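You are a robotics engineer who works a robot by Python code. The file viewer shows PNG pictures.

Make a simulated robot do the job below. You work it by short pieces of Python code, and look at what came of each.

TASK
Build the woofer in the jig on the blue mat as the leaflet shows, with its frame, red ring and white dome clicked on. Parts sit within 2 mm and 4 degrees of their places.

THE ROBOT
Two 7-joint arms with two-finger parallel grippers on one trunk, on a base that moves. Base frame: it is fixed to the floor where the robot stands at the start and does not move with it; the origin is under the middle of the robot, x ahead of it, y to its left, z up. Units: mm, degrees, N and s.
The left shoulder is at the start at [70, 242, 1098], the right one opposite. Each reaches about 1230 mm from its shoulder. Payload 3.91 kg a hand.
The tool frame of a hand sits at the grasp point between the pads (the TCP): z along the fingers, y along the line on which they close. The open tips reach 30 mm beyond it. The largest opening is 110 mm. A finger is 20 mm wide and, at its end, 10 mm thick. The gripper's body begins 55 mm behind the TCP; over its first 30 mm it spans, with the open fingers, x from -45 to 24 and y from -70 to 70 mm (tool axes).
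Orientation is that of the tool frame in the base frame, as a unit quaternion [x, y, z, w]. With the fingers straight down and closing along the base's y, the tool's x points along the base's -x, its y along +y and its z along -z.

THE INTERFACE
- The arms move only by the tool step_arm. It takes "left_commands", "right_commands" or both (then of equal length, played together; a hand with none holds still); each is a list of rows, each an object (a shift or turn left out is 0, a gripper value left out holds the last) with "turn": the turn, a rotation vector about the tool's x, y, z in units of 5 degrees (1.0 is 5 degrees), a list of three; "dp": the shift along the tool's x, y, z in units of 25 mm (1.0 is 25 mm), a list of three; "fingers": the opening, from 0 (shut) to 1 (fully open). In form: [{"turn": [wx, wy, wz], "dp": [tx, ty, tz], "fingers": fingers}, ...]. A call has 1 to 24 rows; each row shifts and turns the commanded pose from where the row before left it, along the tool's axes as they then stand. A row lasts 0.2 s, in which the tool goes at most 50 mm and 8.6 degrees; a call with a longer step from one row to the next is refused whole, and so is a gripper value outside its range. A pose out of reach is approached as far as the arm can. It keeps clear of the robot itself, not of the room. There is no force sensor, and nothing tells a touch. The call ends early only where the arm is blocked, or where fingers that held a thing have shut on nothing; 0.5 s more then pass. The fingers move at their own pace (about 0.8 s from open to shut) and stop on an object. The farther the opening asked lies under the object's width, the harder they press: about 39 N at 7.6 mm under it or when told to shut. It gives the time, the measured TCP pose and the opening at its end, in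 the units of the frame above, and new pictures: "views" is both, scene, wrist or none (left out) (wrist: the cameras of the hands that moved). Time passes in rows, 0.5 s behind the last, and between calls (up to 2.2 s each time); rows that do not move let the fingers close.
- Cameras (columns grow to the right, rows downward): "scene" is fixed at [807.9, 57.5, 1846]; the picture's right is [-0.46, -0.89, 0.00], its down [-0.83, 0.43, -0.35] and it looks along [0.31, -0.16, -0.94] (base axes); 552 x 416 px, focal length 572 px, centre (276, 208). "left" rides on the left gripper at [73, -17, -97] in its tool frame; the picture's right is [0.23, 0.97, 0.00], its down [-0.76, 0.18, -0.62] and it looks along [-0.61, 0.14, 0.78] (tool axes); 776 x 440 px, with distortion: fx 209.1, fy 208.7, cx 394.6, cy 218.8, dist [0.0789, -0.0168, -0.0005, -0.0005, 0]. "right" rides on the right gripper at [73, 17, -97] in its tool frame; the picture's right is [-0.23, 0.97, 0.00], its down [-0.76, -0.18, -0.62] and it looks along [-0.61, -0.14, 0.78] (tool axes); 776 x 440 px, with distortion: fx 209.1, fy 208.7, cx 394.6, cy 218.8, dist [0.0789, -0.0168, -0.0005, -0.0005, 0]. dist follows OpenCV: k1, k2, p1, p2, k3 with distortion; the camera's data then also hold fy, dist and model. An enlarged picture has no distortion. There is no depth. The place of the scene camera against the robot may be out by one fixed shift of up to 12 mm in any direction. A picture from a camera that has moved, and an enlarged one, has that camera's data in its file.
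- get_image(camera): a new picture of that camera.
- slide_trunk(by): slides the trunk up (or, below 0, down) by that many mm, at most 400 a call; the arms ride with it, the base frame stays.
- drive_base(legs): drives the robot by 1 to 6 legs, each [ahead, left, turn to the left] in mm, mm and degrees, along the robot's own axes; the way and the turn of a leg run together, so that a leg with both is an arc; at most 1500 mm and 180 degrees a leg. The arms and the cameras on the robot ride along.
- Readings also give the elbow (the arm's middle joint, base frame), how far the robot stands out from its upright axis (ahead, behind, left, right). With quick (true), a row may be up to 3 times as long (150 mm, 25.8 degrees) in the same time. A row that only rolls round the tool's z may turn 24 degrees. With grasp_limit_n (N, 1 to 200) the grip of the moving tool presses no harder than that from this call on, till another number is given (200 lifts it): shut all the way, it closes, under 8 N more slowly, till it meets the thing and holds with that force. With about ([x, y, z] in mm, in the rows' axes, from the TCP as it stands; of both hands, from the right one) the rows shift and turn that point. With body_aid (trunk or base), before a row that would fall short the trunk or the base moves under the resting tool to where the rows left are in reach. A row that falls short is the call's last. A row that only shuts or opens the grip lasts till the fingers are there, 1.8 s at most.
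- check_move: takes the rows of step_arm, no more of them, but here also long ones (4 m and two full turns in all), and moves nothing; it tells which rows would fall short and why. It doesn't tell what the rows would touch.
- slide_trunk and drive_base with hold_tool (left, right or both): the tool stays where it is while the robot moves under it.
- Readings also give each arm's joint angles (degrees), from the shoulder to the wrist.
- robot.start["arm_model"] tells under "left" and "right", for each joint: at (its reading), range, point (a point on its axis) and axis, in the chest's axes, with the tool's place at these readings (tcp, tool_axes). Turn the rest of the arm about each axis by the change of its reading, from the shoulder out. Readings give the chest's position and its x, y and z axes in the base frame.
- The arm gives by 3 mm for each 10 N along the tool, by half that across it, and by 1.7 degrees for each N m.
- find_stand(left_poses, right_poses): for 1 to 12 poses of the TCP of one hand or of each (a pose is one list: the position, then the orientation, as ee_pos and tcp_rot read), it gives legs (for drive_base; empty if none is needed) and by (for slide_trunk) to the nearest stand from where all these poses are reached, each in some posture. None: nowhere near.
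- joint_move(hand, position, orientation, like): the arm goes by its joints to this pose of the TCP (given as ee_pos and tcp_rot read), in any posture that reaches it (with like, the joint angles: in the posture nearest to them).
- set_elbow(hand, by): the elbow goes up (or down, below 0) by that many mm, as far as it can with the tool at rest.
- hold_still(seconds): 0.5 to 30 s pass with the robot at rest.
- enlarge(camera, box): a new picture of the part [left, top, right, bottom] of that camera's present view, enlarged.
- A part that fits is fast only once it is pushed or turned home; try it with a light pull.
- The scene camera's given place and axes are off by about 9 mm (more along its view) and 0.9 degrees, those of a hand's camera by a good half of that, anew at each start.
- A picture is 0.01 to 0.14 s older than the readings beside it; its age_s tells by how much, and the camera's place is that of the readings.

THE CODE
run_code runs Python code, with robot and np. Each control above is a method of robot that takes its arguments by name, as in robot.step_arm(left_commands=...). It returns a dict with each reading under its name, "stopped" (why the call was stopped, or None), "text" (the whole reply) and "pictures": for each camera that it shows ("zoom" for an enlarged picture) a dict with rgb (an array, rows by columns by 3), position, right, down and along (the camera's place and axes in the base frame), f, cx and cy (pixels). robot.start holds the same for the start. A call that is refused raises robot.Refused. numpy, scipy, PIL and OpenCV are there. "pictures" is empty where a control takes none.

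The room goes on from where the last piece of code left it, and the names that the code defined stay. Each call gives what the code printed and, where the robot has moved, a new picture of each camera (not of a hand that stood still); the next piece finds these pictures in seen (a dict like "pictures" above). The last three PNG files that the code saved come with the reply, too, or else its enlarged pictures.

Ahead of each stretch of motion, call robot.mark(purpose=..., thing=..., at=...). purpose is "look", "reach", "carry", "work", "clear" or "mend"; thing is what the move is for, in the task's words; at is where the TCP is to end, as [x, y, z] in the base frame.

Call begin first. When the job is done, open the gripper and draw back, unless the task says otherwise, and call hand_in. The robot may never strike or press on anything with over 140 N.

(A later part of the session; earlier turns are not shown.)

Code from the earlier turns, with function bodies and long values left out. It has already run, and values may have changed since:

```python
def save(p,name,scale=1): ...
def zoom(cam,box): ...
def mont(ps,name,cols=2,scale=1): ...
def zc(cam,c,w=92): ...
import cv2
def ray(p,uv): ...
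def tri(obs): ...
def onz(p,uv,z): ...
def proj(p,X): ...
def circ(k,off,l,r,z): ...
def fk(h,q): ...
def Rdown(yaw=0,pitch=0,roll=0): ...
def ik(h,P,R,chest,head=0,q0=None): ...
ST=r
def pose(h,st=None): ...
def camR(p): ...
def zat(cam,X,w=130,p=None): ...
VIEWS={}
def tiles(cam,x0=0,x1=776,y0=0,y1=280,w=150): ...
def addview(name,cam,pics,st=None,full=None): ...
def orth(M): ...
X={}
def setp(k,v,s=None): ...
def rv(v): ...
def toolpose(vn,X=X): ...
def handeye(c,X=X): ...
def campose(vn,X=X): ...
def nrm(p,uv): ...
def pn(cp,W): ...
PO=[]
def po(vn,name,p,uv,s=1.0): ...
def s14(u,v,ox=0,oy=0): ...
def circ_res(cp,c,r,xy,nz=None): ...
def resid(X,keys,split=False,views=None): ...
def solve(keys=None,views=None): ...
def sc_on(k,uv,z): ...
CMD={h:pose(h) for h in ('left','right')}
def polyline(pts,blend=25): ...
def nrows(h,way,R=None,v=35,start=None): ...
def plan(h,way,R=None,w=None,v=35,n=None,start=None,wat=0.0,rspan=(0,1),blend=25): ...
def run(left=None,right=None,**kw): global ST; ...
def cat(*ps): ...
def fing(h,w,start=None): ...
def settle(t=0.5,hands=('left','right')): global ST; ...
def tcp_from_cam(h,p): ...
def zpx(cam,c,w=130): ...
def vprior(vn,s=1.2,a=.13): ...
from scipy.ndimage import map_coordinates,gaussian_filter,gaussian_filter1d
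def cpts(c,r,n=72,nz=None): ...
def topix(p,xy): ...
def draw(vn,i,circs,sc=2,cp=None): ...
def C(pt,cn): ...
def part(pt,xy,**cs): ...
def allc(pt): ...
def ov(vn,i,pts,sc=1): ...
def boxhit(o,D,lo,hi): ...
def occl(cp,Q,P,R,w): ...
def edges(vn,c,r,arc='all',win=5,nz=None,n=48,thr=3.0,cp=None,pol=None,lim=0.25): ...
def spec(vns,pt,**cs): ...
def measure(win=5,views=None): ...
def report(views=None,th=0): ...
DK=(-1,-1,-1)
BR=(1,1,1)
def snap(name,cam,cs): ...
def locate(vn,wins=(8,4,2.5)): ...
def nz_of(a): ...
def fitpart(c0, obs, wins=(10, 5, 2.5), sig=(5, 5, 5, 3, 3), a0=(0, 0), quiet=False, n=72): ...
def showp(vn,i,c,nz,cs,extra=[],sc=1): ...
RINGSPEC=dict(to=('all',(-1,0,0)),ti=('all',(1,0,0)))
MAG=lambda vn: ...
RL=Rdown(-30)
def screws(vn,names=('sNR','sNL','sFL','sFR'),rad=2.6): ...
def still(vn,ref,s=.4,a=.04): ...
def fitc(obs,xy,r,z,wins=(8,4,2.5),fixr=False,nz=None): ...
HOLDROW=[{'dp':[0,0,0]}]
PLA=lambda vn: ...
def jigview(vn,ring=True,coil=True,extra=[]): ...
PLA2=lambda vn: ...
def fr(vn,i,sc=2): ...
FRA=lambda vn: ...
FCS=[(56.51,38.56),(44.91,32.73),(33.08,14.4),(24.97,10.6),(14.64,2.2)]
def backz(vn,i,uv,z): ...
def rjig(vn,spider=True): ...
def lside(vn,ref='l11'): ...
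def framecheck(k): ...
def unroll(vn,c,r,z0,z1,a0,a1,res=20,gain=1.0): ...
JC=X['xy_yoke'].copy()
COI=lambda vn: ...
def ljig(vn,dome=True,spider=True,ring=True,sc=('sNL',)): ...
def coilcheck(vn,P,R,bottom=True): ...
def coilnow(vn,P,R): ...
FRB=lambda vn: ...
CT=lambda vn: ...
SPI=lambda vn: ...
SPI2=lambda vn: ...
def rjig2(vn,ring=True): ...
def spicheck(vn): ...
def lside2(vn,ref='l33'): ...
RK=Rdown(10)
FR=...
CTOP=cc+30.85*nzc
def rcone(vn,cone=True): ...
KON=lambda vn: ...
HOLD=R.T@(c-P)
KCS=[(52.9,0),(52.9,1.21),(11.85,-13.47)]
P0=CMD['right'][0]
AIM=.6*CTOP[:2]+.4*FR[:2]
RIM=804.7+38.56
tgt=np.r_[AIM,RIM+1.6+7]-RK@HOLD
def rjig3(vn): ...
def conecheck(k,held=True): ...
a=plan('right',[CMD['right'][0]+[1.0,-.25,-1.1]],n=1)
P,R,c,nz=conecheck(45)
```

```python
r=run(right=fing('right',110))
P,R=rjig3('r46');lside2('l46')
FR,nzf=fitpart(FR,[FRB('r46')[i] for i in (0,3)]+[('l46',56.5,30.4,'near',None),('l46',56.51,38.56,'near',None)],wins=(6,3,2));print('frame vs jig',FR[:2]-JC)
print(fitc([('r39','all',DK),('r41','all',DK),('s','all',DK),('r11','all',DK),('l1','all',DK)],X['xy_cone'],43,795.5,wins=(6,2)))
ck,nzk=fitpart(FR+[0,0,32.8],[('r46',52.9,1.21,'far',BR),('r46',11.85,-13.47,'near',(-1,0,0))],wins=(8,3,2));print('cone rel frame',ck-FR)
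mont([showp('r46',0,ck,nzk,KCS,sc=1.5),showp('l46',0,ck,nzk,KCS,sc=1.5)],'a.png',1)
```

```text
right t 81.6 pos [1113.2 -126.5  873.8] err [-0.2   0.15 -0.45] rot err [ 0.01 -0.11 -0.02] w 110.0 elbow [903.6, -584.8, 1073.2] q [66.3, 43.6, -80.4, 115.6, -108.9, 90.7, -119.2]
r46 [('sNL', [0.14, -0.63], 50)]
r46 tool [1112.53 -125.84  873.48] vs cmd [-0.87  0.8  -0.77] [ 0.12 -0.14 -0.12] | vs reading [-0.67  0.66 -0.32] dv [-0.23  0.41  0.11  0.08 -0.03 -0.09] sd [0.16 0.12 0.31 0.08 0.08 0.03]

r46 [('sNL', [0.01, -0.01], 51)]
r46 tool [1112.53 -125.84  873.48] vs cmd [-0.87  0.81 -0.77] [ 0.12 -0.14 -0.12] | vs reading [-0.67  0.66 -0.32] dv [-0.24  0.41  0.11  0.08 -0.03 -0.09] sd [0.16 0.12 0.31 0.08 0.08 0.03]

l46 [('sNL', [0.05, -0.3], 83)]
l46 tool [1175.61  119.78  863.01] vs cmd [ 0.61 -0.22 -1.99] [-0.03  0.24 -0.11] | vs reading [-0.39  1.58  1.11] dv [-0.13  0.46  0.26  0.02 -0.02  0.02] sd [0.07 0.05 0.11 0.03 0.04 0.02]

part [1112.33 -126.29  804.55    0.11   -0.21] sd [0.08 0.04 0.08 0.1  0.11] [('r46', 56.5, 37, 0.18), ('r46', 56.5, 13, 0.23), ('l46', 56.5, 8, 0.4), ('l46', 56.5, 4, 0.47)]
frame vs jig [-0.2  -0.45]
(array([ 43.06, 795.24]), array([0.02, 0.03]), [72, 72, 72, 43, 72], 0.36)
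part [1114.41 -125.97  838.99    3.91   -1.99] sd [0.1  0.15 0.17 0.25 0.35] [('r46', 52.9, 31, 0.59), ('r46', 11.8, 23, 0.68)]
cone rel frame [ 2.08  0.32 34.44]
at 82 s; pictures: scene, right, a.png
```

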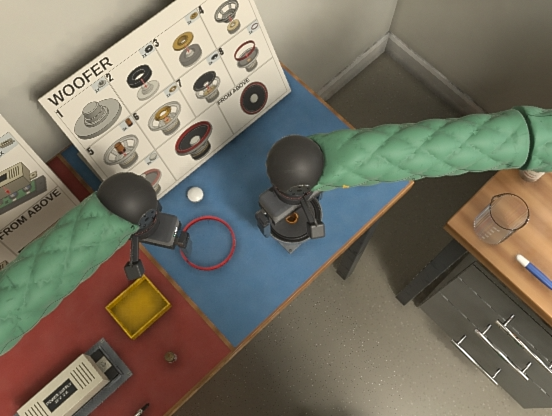

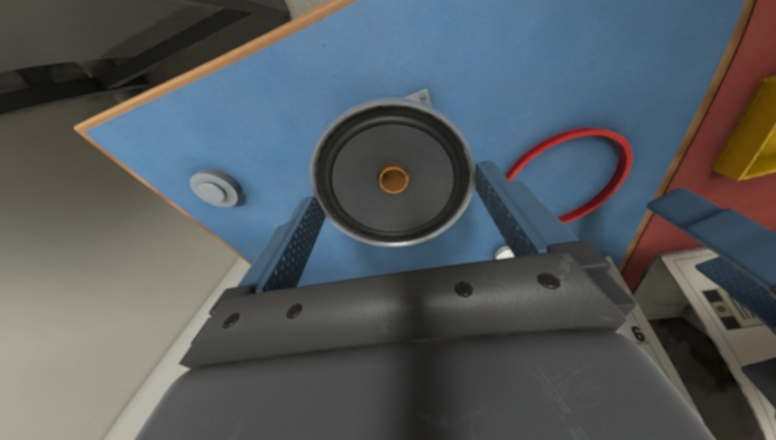

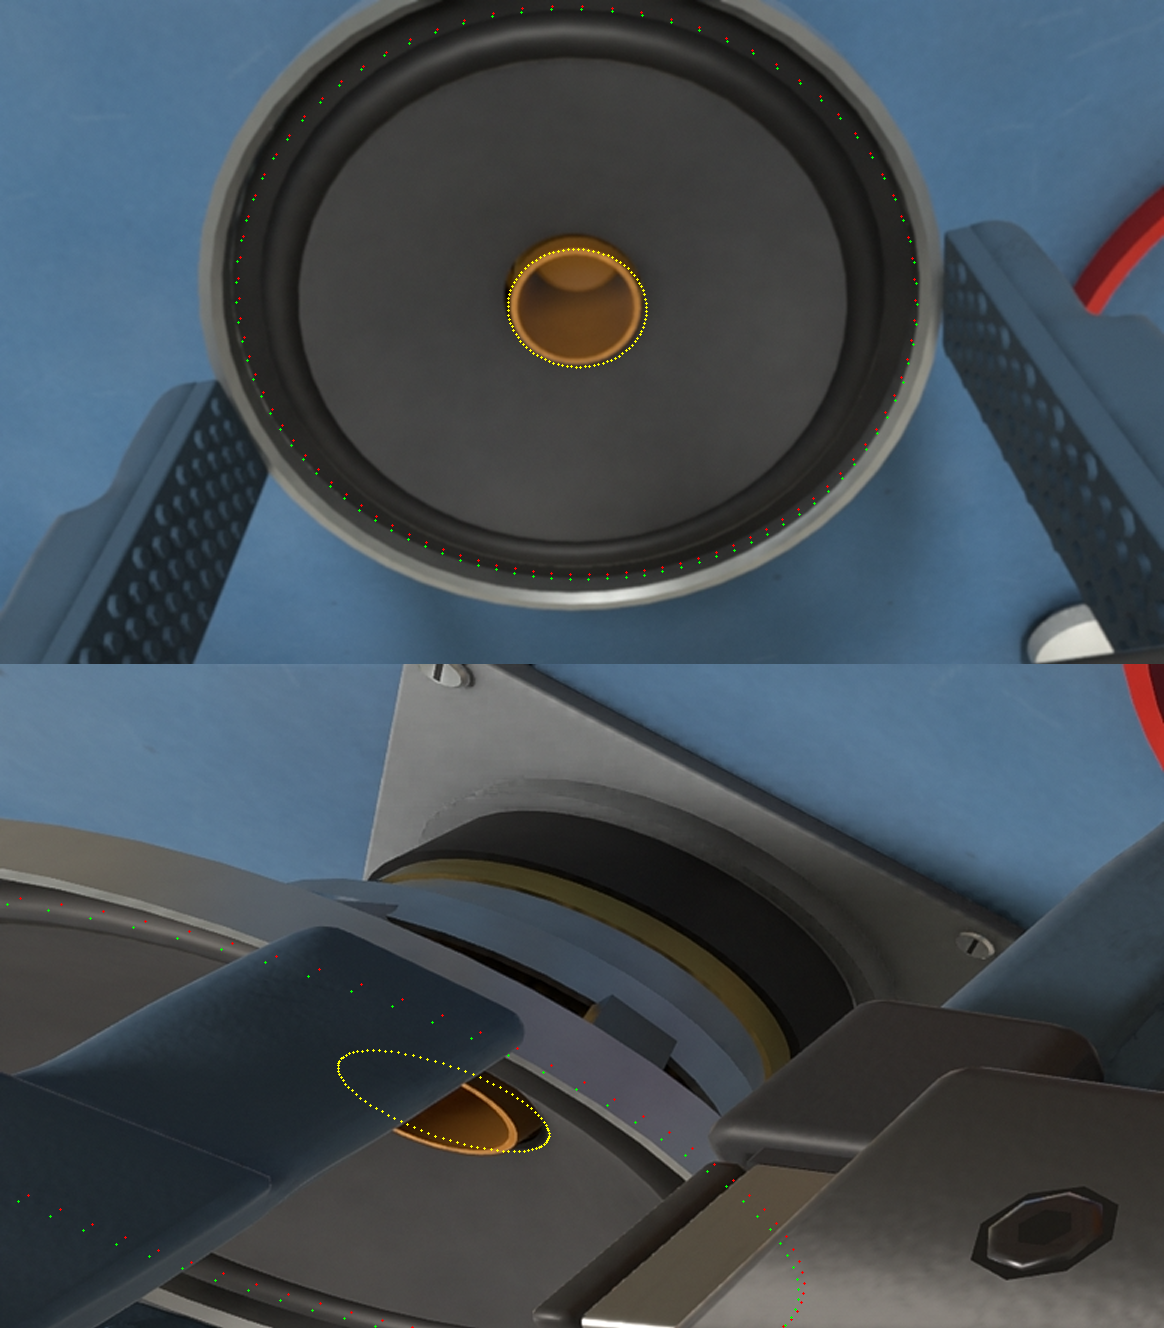

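```python
ck,nzk=fitpart(FR+[0,0,32.8],[('r46',43.06,1.24,'all',DK),('r46',11.85,-13.47,'near',(-1,0,1)),('l46',43.06,1.24,'far',DK)],wins=(4,3,2));print('cone rel frame',ck-FR,np.degrees(nzk[:2]))
if abs(ck[2]-FR[2]-32.75)<1 and np.degrees(np.hypot(*nzk[:2]))<1:
    P0=CMD['right'][0];CMD['left']=toolpose('l46')
    g=np.r_[X['xy_ring'],788.18-3+30]
    robot.mark(purpose='reach',thing='red ring',at=g.tolist())
    pr_=plan('right',[[P0[0],P0[1]-3,900],[1090,-340,895],[1085,-400,870]],Rdown(18),n=9,blend=15)
    a=plan('left',[g+[3,10,30],g+[0,0,10]],RL,n=5)
    r=run(cat((HOLDROW*4,None),a),pr_)
    def lring(vn,ring=True):
        snap(vn,'left',[(385,185,260),(310,170,150),(460,200,150),(385,125,150),(385,225,150),(120,130,230),(230,70,150)])
        if ring: spec(vn,'ring',**RINGSPEC)
        return locate(vn,(14,6,2.5))
    P,R=lring('l47');print('ring in tool',R.T@(np.r_[X['xy_ring'],788.18]-P))
    addview('s47','scene',[zc('scene',(290,217))])
    vr=snap('r47','right',[(690,210,200),(700,240,150),(640,160,150),(710,130,150),(390,110,130),(700,290,150)])
    mont([ov('l47',0,['ring']),showp('s47',0,ck,nzk,KCS+[(43.06,1.24)]),showp('r47',0,ck,nzk,KCS+[(43.06,1.24)],['jig']),showp('l47',5,FR,nzf,FCS[:1],['jig'])],'a.png')
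```

```text
part [1112.08 -126.17  837.02   -0.19   -0.1 ] sd [0.04 0.03 0.1  0.14 0.13] [('r46', 43.1, 72, 0.3), ('r46', 11.8, 27, 1.36)]
cone rel frame [-0.25  0.12 32.47] [-0.19 -0.1 ]
left t 84.7 pos [1152.7   33.9  826.8] err [ 1.08 -0.64  1.62] rot err [ 0.19 -0.17  0.2 ] w 109.7 elbow [977.1, 498.7, 1105.4] q [74.2, 31.9, -93.7, 104.7, 73.1, -81.8, 44.4]
right t 84.7 pos [1081.5 -400.1  869.2] err [-3.5 -0.1 -0.8] rot err [ 0.26 -0.19 -0.05] w 110.1 elbow [712.0, -740.6, 1145.1] q [62.4, 70.6, -77.7, 118.0, -104.9, 81.4, -150.1]
l47 tool [1152.74   33.85  827.16] vs cmd [ 1.11 -0.7   1.98] [ 0.15 -0.26  0.13] | vs reading [ 0.04 -0.05  0.36] dv [-0.05  0.24 -0.44  0.02 -0.05 -0.  ] sd [0.05 0.07 0.05 0.07 0.07 0.13]

ring in tool [ 1.41 -0.13 38.98]
at 85 s; pictures: scene, right, left, a.png
```

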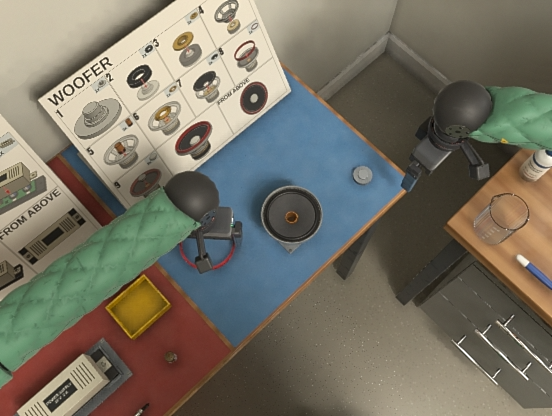

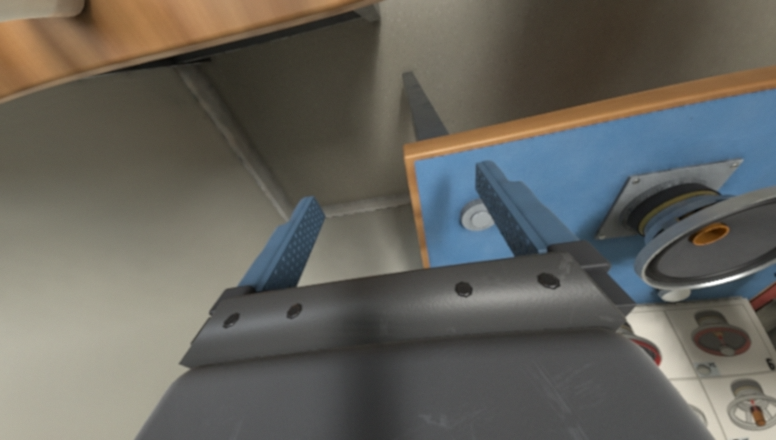

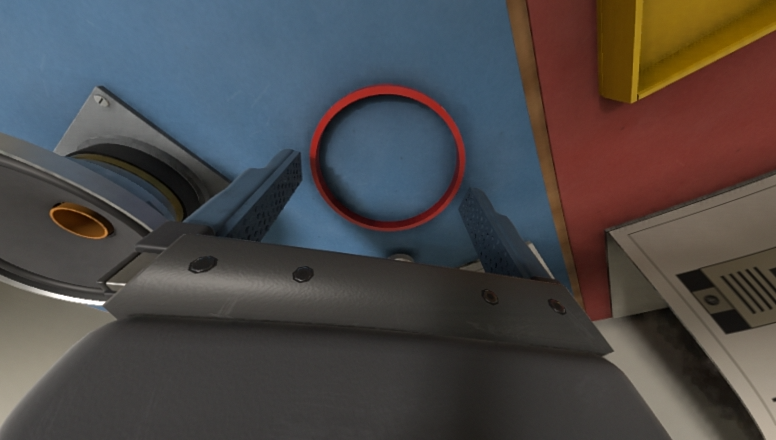

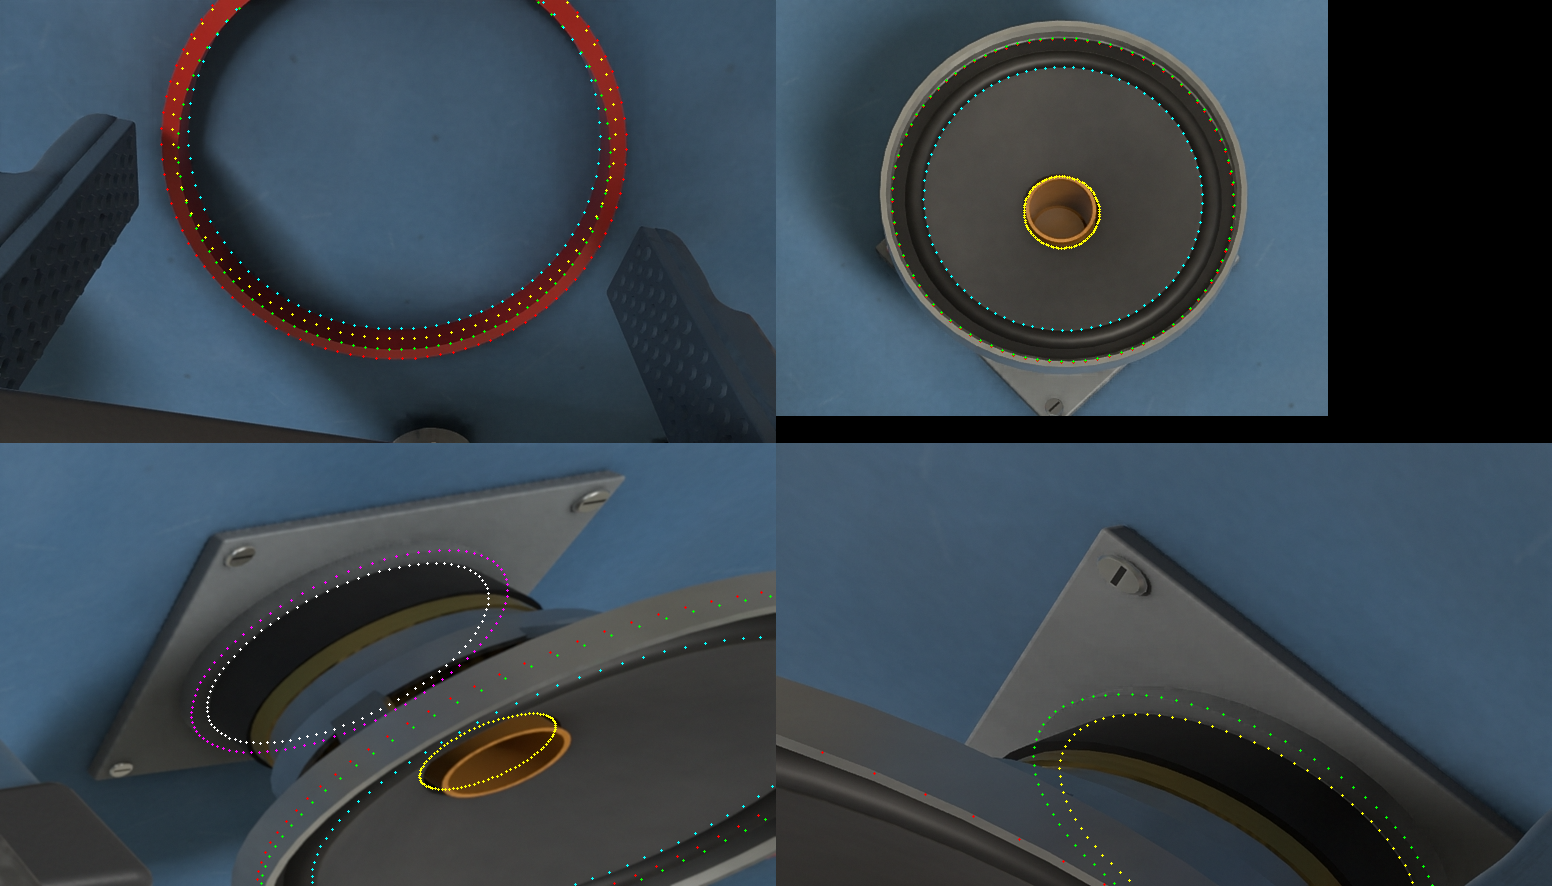

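```python
screws('r47',('sNR','sNL','sFR'));solve(['v_r47'],['r47']);screws('r47',('sNR','sNL','sFR'));spec('r47','jig',ro=('near',DK));locate('r47',(2,))
d=g-P;d[:2]*=.8;P0=CMD['left'][0]
a=plan('left',[P0+[d[0],d[1],-4]],n=1);b=plan('left',[P0+d],n=3,start=a[1])
r=run(cat(a,b,(HOLDROW,b[1])))
def lring(vn,ring=True):
    snap(vn,'left',[(385,165,300),(310,160,150),(460,180,150),(385,110,150),(385,215,150),(90,110,150)])
    if ring: spec(vn,'ring',**RINGSPEC)
    screws(vn,('sNL',))
    return locate(vn,(14,6,2.5))
P,R=lring('l48');e=R.T@(np.r_[X['xy_ring'],788.18]-P);print('ring in tool',e)
mont([ov('l48',0,['ring'],1.5)],'a.png',1)
```

```text
r47 [('sNR', [-0.06, 0.0], 30), ('sNL', [-0.17, 0.09], 47)]
r47 [('sNR', [0.02, 0.01], 30), ('sNL', [-0.02, -0.01], 47)]
r47 tool [1082.07 -399.89  868.9 ] vs cmd [-2.93  0.11 -1.1 ] [ 0.31 -0.24 -0.12] | vs reading [ 0.57  0.21 -0.3 ] dv [ 0.03  0.33 -0.21 -0.01 -0.   -0.04] sd [0.54 0.51 0.7  0.09 0.13 0.09]

left t 85.9 pos [1151.    34.7  814. ] err [ 0.27 -0.4   0.8 ] rot err [ 0.19 -0.17  0.2 ] w 109.7 elbow [975.5, 502.8, 1098.5] q [73.8, 31.8, -94.7, 104.4, 72.5, -80.7, 44.5]
l48 [('sNL', [-0.01, -0.39], 63)]
l48 tool [1150.46   35.55  814.94] vs cmd [-0.27  0.45  1.74] [ 0.19 -0.17  0.12] | vs reading [-0.54  0.85  0.94] dv [ 0.09  0.66  0.34  0.   -0.06 -0.03] sd [0.03 0.04 0.05 0.05 0.06 0.02]

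ring in tool [-1.48 -0.41 26.76]
at 86 s; pictures: scene, left, a.png
```

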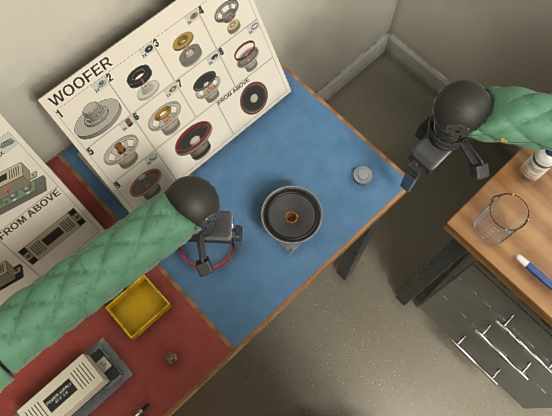

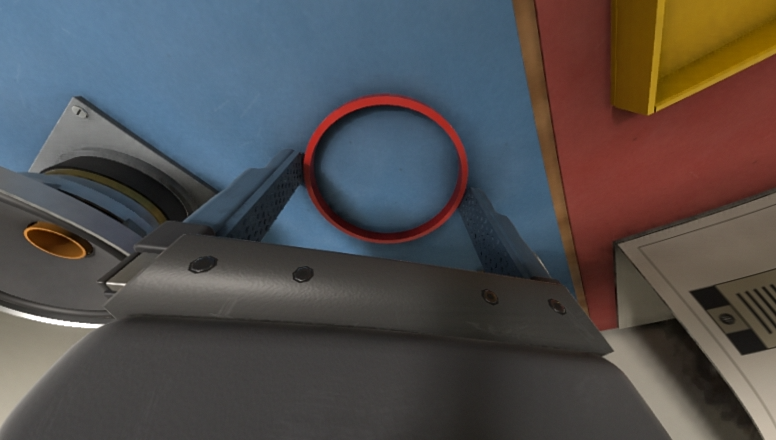

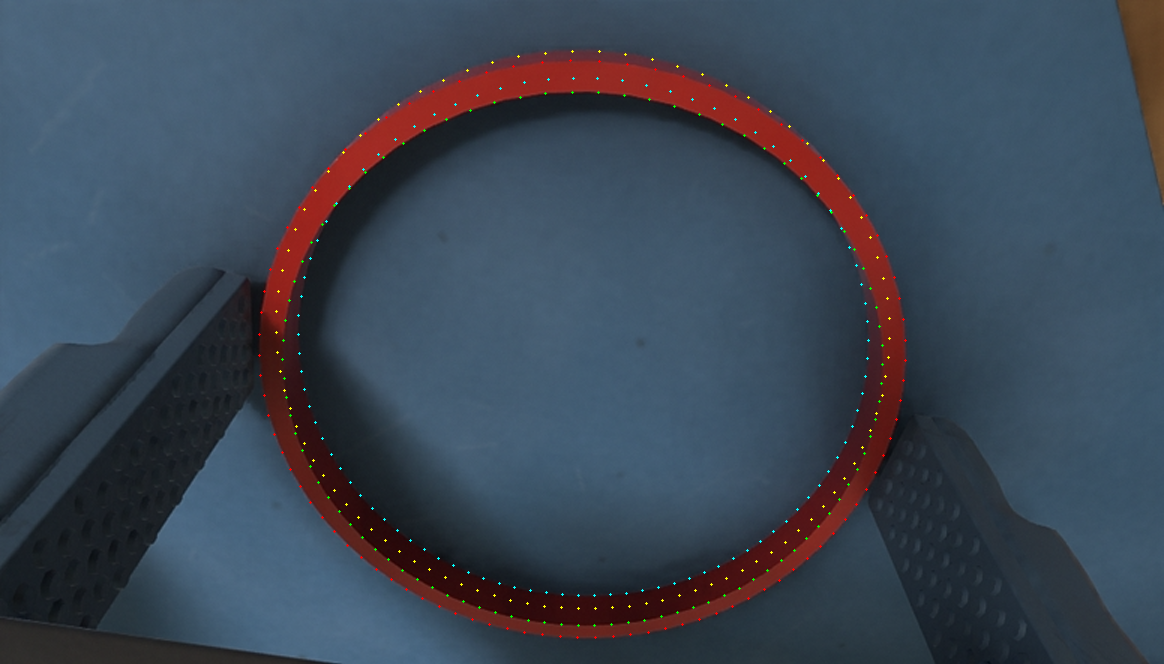

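```python
r=run(fing('left',96))
v=snap('l49','left',[(385,165,300),(310,160,150),(460,180,150),(385,110,150),(385,215,150),(90,110,150)]);still('l49','l48')
P,R=toolpose('l49')
RNG=lambda vn:[(vn,53.16,0,'all',(-1,0,0)),(vn,49.53,0,'all',(1,0,0))]
c,nz=fitpart(np.r_[X['xy_ring'],788.18],RNG('l49'));HOLD=R.T@(c-P);NZT=R.T@nz;print('in tool',HOLD,np.degrees(NZT))
if ST['left_width']>101 and HOLD[2]<28 and np.degrees(np.hypot(*NZT[:2]))<2:
    CMD['left']=(P,R)
    RSEAT=np.r_[FR[:2],ck[2]+1.21+9.0]
    tgt=np.r_[FR[:2],RIM+9+6]-RL@HOLD
    robot.mark(purpose='carry',thing='red ring',at=(RSEAT-RL@HOLD).tolist())
    r=run(plan('left',[[P[0],P[1]-10,900],[tgt[0],tgt[1],900],tgt],RL,v=26,blend=20))
    snap('l50','left',[(385,165,300),(310,160,150),(460,180,150),(385,105,150),(385,215,150),(385,170,130),(530,215,130),(240,205,130),(140,185,130),(650,200,130)])
    mont([showp('l50',0,FR,nzf,FCS[:1],['jig'],1.5)],'a.png',1)
    mont([ov('l50',i,['dome']) for i in (6,7,8,9)],'b.png')
```

```text
left t 86.5 pos [1151.3   33.9  814.2] err [ 0.57 -1.2   1.  ] rot err [ 0.19 -0.17  0.2 ] w 104.6 elbow [976.5, 498.7, 1100.5] q [73.8, 31.8, -94.6, 104.4, 72.6, -80.8, 44.4]
part [1151.64   34.8   788.33   -0.07   -0.06] sd [0.02 0.03 0.06 0.09 0.09] [('l49', 53.2, 49, 0.27), ('l49', 49.5, 61, 0.25)]
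in tool [-1.36 -0.17 26.61] [ -0.02   0.17 -57.3 ]
left t 89.1 pos [1113.  -128.1  884.7] err [ 1.76 -2.64 -0.17] rot err [-0.14 -0.08  0.09] w 104.6 elbow [1026.9, 370.2, 1115.6] q [77.2, 17.3, -92.2, 102.7, 76.1, -86.5, 55.9]
at 89 s; pictures: scene, left, a.png, b.png
```

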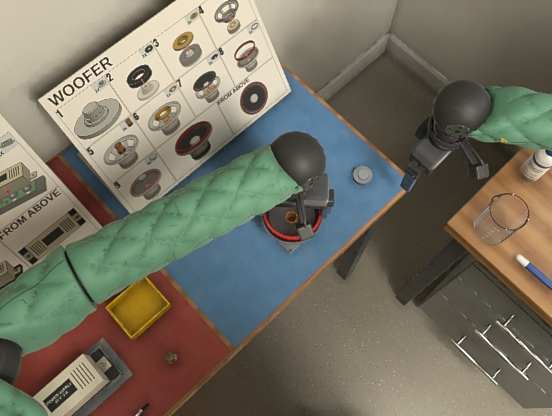

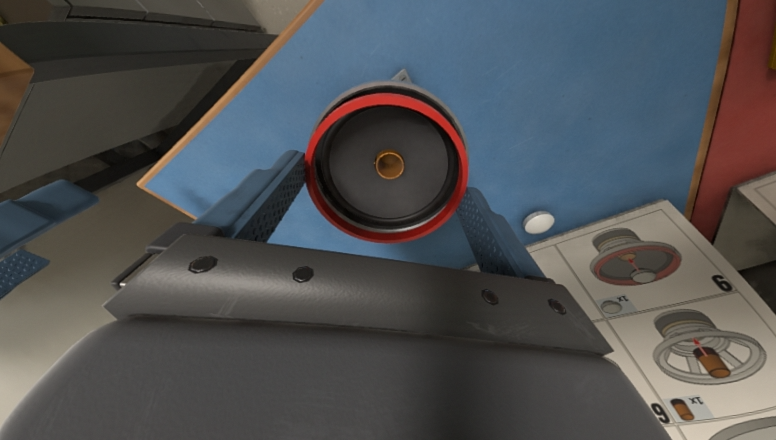

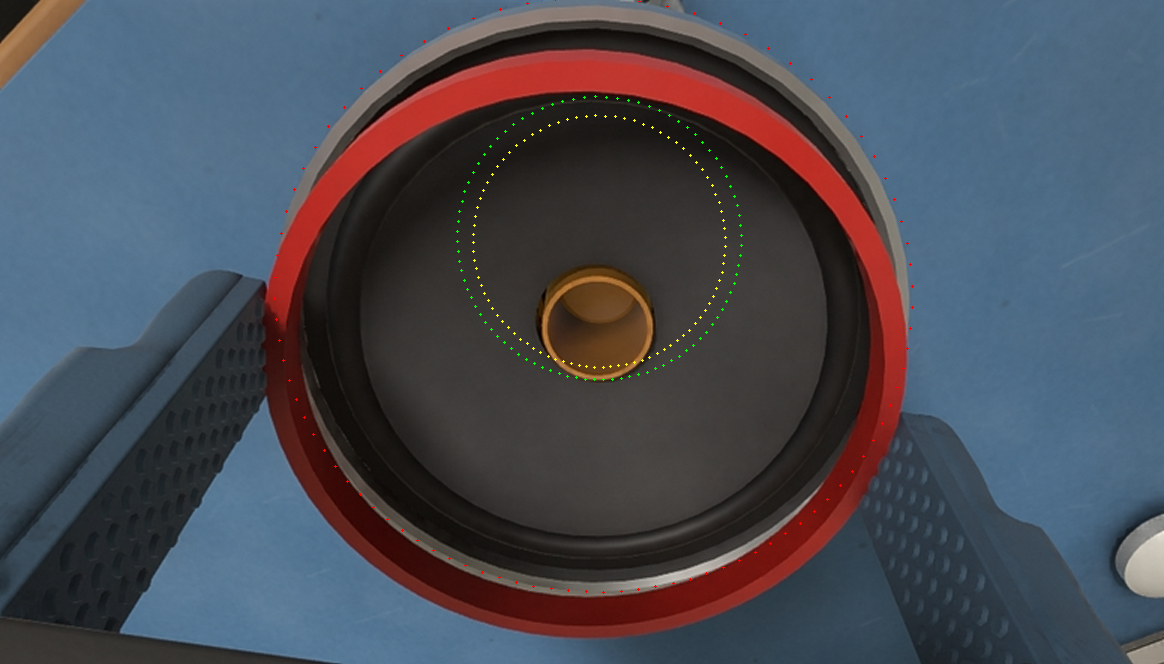

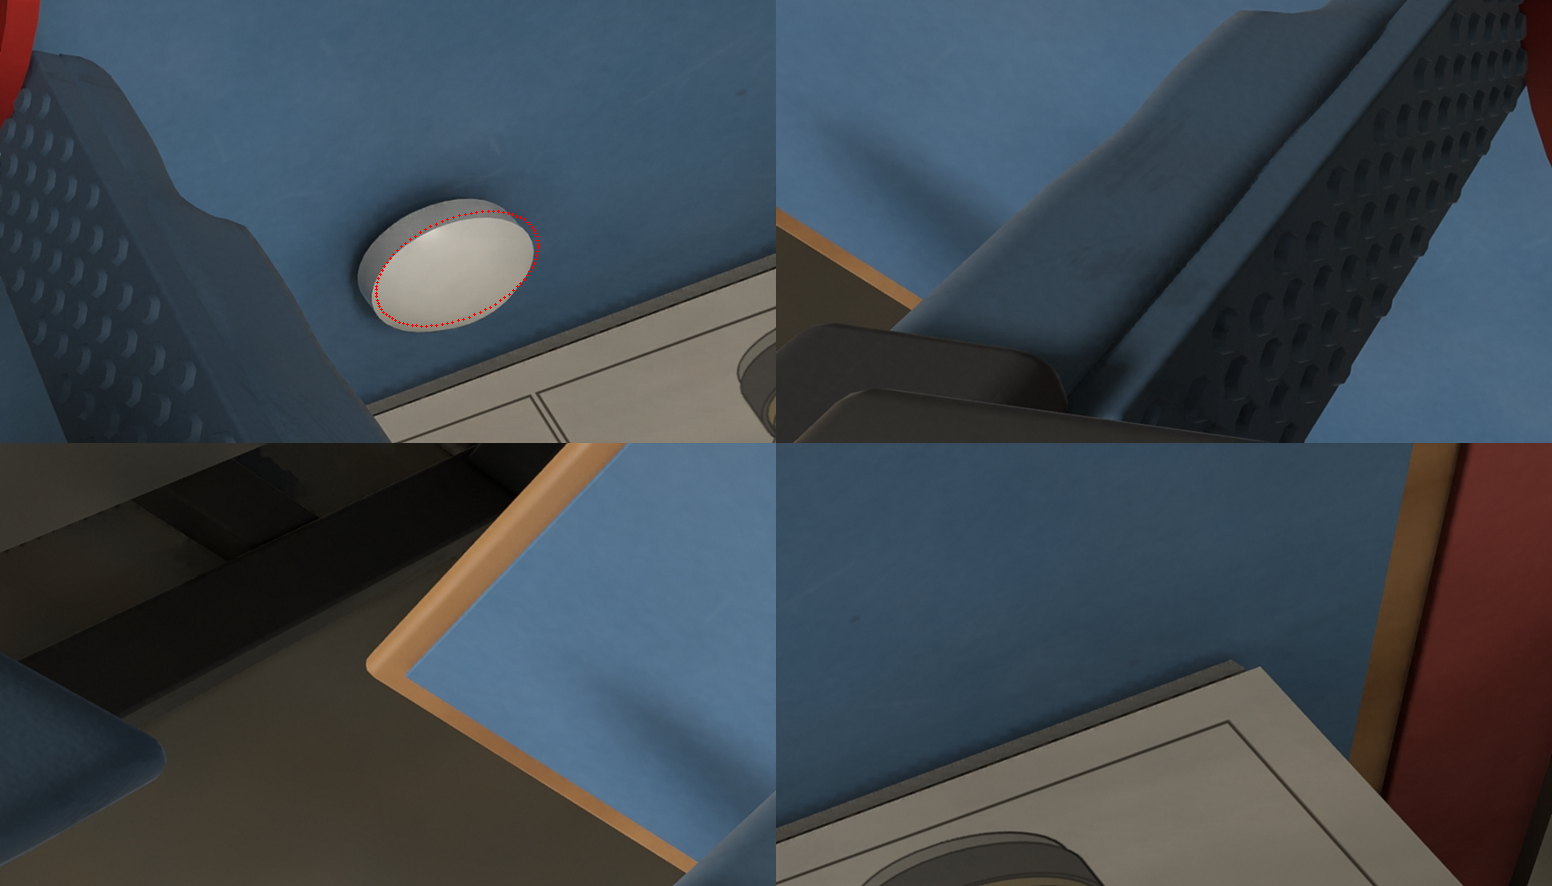

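```python
part('fr2',FR[:2],t=[56.51,RIM-.1],b=[56.5,FR[2]+30.4]);part('ck',ck[:2],e=[43.06,ck[2]+1.24+.15])
print('dome',fitc([(v_,'near',DK) for v_ in ('s','l1','r1','r39','r41','l22','l31','l4','r2','r21')],X['xy_dome'],15,791,wins=(4,2)),fitc([(v_,'near',DK) for v_ in ('s','l1','r1','r39','r41','l22','l31','l4','r2','r21')],X['xy_dome'],15,785,wins=(4,2)))
part('dome',None,n=fitc([(v_,'near',DK) for v_ in ('s','l1','r1','r39','r41','l22','l31','l4','r2','r21')],X['xy_dome'],15,791,wins=(4,2))[0])
screws('l50',('sNL',));spec('l50','fr2',b=('near',None));spec('l50','ck',e=('all',DK));spec('l50','dome',n=('near',DK));po('l50','mc',VIEWS['l50']['pics'][8],(407,233),3)
P,R=locate('l50',(8,4,2))
TR=[]
for n_,i_,uv,z_ in [('mc2',8,(407,233),779),('lf',9,(453,278),786),('lf2',6,(536,395),786)]:
    setp('p_'+n_,backz('l50',i_,uv,z_));TR.append((n_,'l50',i_))
def track(vn):
    cp=campose(vn);PO[:]=[o for o in PO if not(o[0]==vn and o[1] in [t[0] for t in TR])]
    for n_,v0,i0 in TR:
        W=X['p_'+n_];p0=VIEWS[v0]['pics'][i0];u0=topix(p0,pn(campose(v0),W))[0];best=None
        if occl(cp,W[None],*toolpose(vn),VIEWS[vn]['w'])[0]: continue
        for p in VIEWS[vn]['pics']:
            u=topix(p,pn(cp,W))[0];mg=min(u[0],u[1],776-u[0],443-u[1])
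            if mg>22 and (best is None or p['f']>best[0]['f']): best=(p,u)
        if best is None: continue
        p,u=best;s=p0['f']/p['f']
        def crop(p,u,h,s):
            g=np.arange(-h,h+.01,.5)*s;return map_coordinates(p['rgb'].astype(np.float32)@np.float32([.6,.3,-.2]),np.meshgrid(u[1]-.5+g,u[0]-.5+g,indexing='ij'),order=1,mode='nearest')
        m=cv2.matchTemplate(crop(p,u,34,1),crop(p0,u0,14,s),cv2.TM_CCOEFF_NORMED);j=np.unravel_index(m.argmax(),m.shape)
        if m[j]>.8: PO.append((vn,n_,nrm(p,u+np.array([j[1],j[0]])/2-20),.7/p['f']))
def ljig4(vn,dome=True):
    snap(vn,'left',[(385,165,300),(310,160,150),(460,180,150),(385,105,150),(385,215,150),(385,180,130),(540,240,130),(240,205,130),(130,190,130),(670,215,130)])
    screws(vn,('sNL',));track(vn);solve(['v_'+vn],[vn]);screws(vn,('sNL',))
    if dome: spec(vn,'dome',n=('near',DK))
    out=locate(vn,(3,2));print([o[1] for o in PO if o[0]==vn]);return out
def rside(vn,ref='r47'):
    v=snap(vn,'right',[(690,215,200),(700,245,150),(640,200,150),(710,185,150),(700,275,150)]);still(vn,ref,.4,.04);v['others']=[(*pose('left'),ST['left_width'])]
    screws(vn,('sNR','sNL','sFR'));spec(vn,'jig',ro=('near',DK));return locate(vn,(2,))
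def ringcheck(k,c0=None):
    l,r_='l%d'%k,'r%d'%k
    P,R=ljig4(l);rside(r_)
    c,nz=fitpart(P+R@HOLD if c0 is None else c0,RNG(l),wins=(8,3,2));print('in tool',R.T@(c-P),np.degrees(R.T@nz))
    c2,nz2=fitpart(c,RNG(l)+RNG(r_),wins=(6,3,2))
    f2,n2=fitpart(FR,[(l,56.5,30.4,'near',None),(r_,56.5,30.4,'near',None),(r_,56.51,38.56,'near',BR)],wins=(8,3,2),sig=(3,3,3,.3,.3))
    print('ring rel seat',c2-RSEAT,'ring rel frame',c2-f2,'frame vs jig',f2[:2]-JC,f2[2])
    mont([draw(l,0,[(c2,53.16,nz2),(f2+[0,0,38.56],56.5)],1.5),draw(r_,0,[(c2,53.16,nz2),(f2+[0,0,38.56],56.5)],1.5)],'a.png',1)
    return P,R,c2,nz2,f2
P,R,c,nz,f2=ringcheck(51)
```

```text
dome (array([ 15.13, 791.11]), array([0.04, 0.05]), [29, 28, 29, 11, 11, 29, 29, 28, 0, 0], 0.13) (array([ 15.13, 785.04]), array([0.05, 0.06]), [27, 28, 29, 13, 11, 29, 29, 29, 0, 0], 0.18)
l50 [('sNL', [0.94, -0.22], 51)]
l50 tool [1112.04 -126.74  885.04] vs cmd [ 0.81 -1.28  0.17] [-0.18  0.02  0.17] | vs reading [-0.96  1.36  0.34] dv [-0.58  0.64 -0.24 -0.01  0.1   0.11] sd [0.05 0.06 0.07 0.05 0.05 0.03]
('P', 'l50', 'sNL') 2 2.59; ('P', 'l50', 'mc') 2 1.07; 
l51 [('sNL', [0.94, -0.23], 55)]
l51 [('sNL', [0.02, 0.0], 55)]
l51 tool [1111.83 -127.03  884.96] vs cmd [ 0.59 -1.57  0.09] [-0.16 -0.08  0.19] | vs reading [-1.17  1.07  0.26] dv [-0.8   0.35 -0.32  0.   -0.    0.13] sd [0.17 0.11 0.14 0.04 0.09 0.01]

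['mc2', 'lf', 'lf2', 'sNL']
r51 [('sNR', [-0.49, -1.37], 30), ('sNL', [-0.57, -1.54], 54)]
r51 tool [1082.27 -399.24  869.31] vs cmd [-2.73  0.76 -0.69] [ 0.32 -0.24 -0.14] | vs reading [0.77 0.36 0.01] dv [ 0.2   0.65  0.41  0.02 -0.   -0.02] sd [0.2  0.3  0.26 0.04 0.04 0.04]

part [1112.94 -127.95  858.41    0.06    0.26] sd [0.03 0.03 0.07 0.09 0.1 ] [('l51', 53.2, 45, 0.56), ('l51', 49.5, 59, 0.21)]
in tool [-1.35 -0.2  26.56] [ -0.07   0.16 -57.3 ]
part [1112.93 -127.96  858.45    0.06    0.2 ] sd [0.03 0.03 0.07 0.09 0.09] [('l51', 53.2, 46, 0.46), ('l51', 49.5, 59, 0.28), ('r51', 53.2, 1, 0.88), ('r51', 49.5, 3, 0.67)]
part [1112.27 -127.71  804.09    0.37    1.68] sd [0.27 0.41 0.71 0.52 0.6 ] [('l51', 56.5, 11, 0.34), ('r51', 56.5, 4, 0.6), ('r51', 56.5, 9, 0.41)]
ring rel seat [ 0.6  -1.67 11.22] ring rel frame [ 0.66 -0.25 54.36] frame vs jig [-0.26 -1.87] 804.0886843815966
at 89 s; pictures: a.png
```

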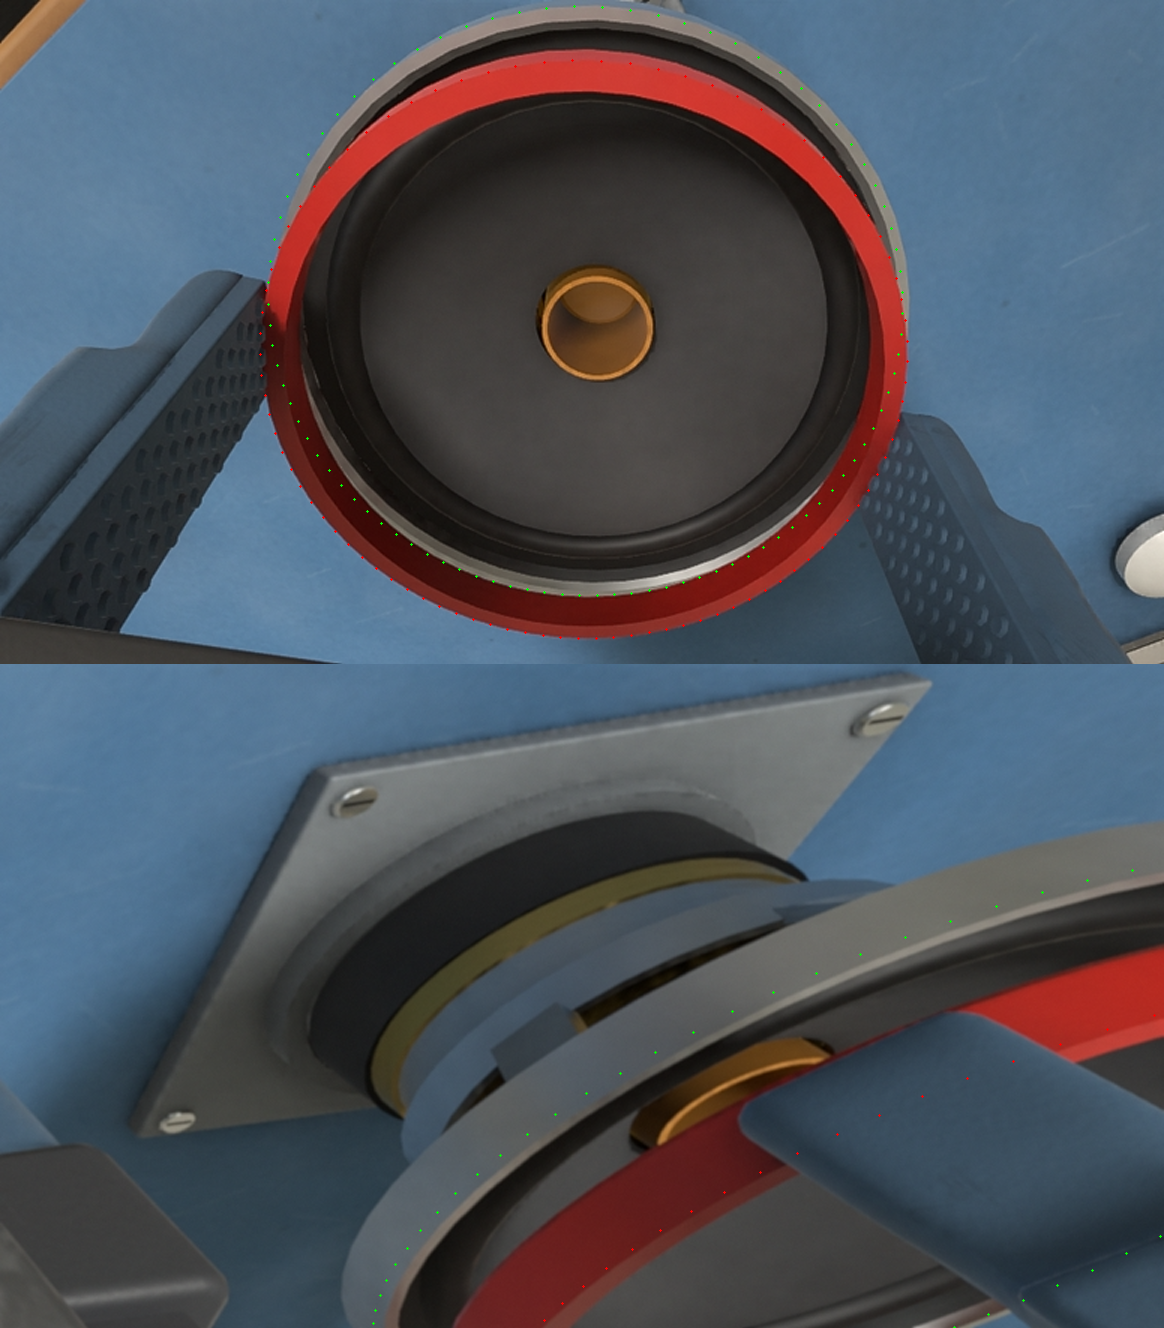

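```python
P,R=toolpose('l50');c=P+R@HOLD;d=RSEAT-c;print(d)
P0=CMD['left'][0]
a=plan('left',[P0+[d[0],d[1],-3]],n=1);b=plan('left',[P0+d],n=4,start=a[1])
r=run(cat(a,b))
def ljig4(vn,dome=True):
    snap(vn,'left',[(385,165,300),(310,160,150),(460,180,150),(385,105,150),(385,215,150),(385,180,130),(540,240,130),(240,205,130),(130,190,130),(670,215,130)])
    track(vn);solve(['v_'+vn],[vn]);track(vn)
    if dome: spec(vn,'dome',n=('near',DK))
    out=locate(vn,(4,2));print([o[1] for o in PO if o[0]==vn]);return out
def rside(vn,ref='r47'):
    v=snap(vn,'right',[(690,215,200),(700,245,150),(640,200,150),(710,185,150),(700,275,150)]);still(vn,ref,1.2,.06);v['others']=[(*pose('left'),ST['left_width'])]
    screws(vn,('sNR','sNL','sFR'));solve(['v_'+vn],[vn]);screws(vn,('sNR','sNL','sFR'));spec(vn,'jig',ro=('near',DK));return locate(vn,(2,))
def ringcheck(k,c0=None):
    l,r_='l%d'%k,'r%d'%k
    P,R=ljig4(l);rside(r_)
    c,nz=fitpart(P+R@HOLD if c0 is None else c0,RNG(l),wins=(8,3,2));print('in tool',R.T@(c-P),np.degrees(R.T@nz))
    k2,n2=fitpart(ck,[(l,43.06,1.24,'all',DK)],wins=(8,3,2),sig=(3,3,3,.3,.3))
    print('ring rel seat',c-RSEAT,'ring rel cone',c-k2,'cone vs jig',k2[:2]-JC,k2[2])
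    mont([draw(l,0,[(c,53.16,nz),(k2+1.24*n2,43.06,n2)],1.5),draw(r_,0,[(c,53.16,nz)],1.5)],'a.png',1)
    mont([unroll(r_,c,53.16,830,852,-170,-50,gain=1.3)],'b.png',1)
    return P,R,c,nz
P,R,c,nz=ringcheck(52)
```

```text
[ -0.8    1.36 -11.2 ]
left t 90.4 pos [1110.7 -125.9  874.4] err [ 0.27 -1.8   0.73] rot err [-0.03 -0.11  0.09] w 104.6 elbow [1028.4, 371.4, 1112.1] q [76.6, 17.3, -92.7, 102.6, 75.4, -86.1, 55.9]
l52 tool [1110.49 -125.39  875.8 ] vs cmd [ 0.06 -1.29  2.13] [-0.17 -0.04  0.18] | vs reading [-0.21  0.51  1.4 ] dv [ 0.09  0.51  0.57 -0.13  0.07  0.15] sd [0.19 0.19 0.14 0.04 0.1  0.02]
('P', 'l52', 'lf') 2 1.13; 
['mc2', 'lf', 'lf2']
r52 [('sNR', [-0.55, -1.41], 33), ('sNL', [-0.62, -1.62], 55)]
r52 [('sNR', [0.04, 0.02], 33), ('sNL', [-0.04, -0.04], 55)]
r52 tool [1082.4  -398.95  869.23] vs cmd [-2.6   1.05 -0.77] [ 0.31 -0.24 -0.14] | vs reading [ 1.    0.95 -0.07] dv [ 0.33  0.94  0.33  0.01 -0.   -0.02] sd [0.33 0.46 0.47 0.05 0.06 0.05]

part [1111.61 -126.31  849.15   -0.      0.32] sd [0.02 0.03 0.06 0.09 0.1 ] [('l52', 53.2, 48, 0.47), ('l52', 49.5, 62, 0.2)]
in tool [-1.37 -0.18 26.65] [  0.04   0.15 -57.3 ]
part [1111.86 -126.08  837.17   -0.13   -0.03] sd [0.04 0.03 0.09 0.12 0.12] [('l52', 43.1, 72, 0.15)]
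ring rel seat [-0.72 -0.02  1.93] ring rel cone [-0.25 -0.23 11.98] cone vs jig [-0.66 -0.24] 837.1686153092922
at 90 s; pictures: scene, left, a.png, b.png
```

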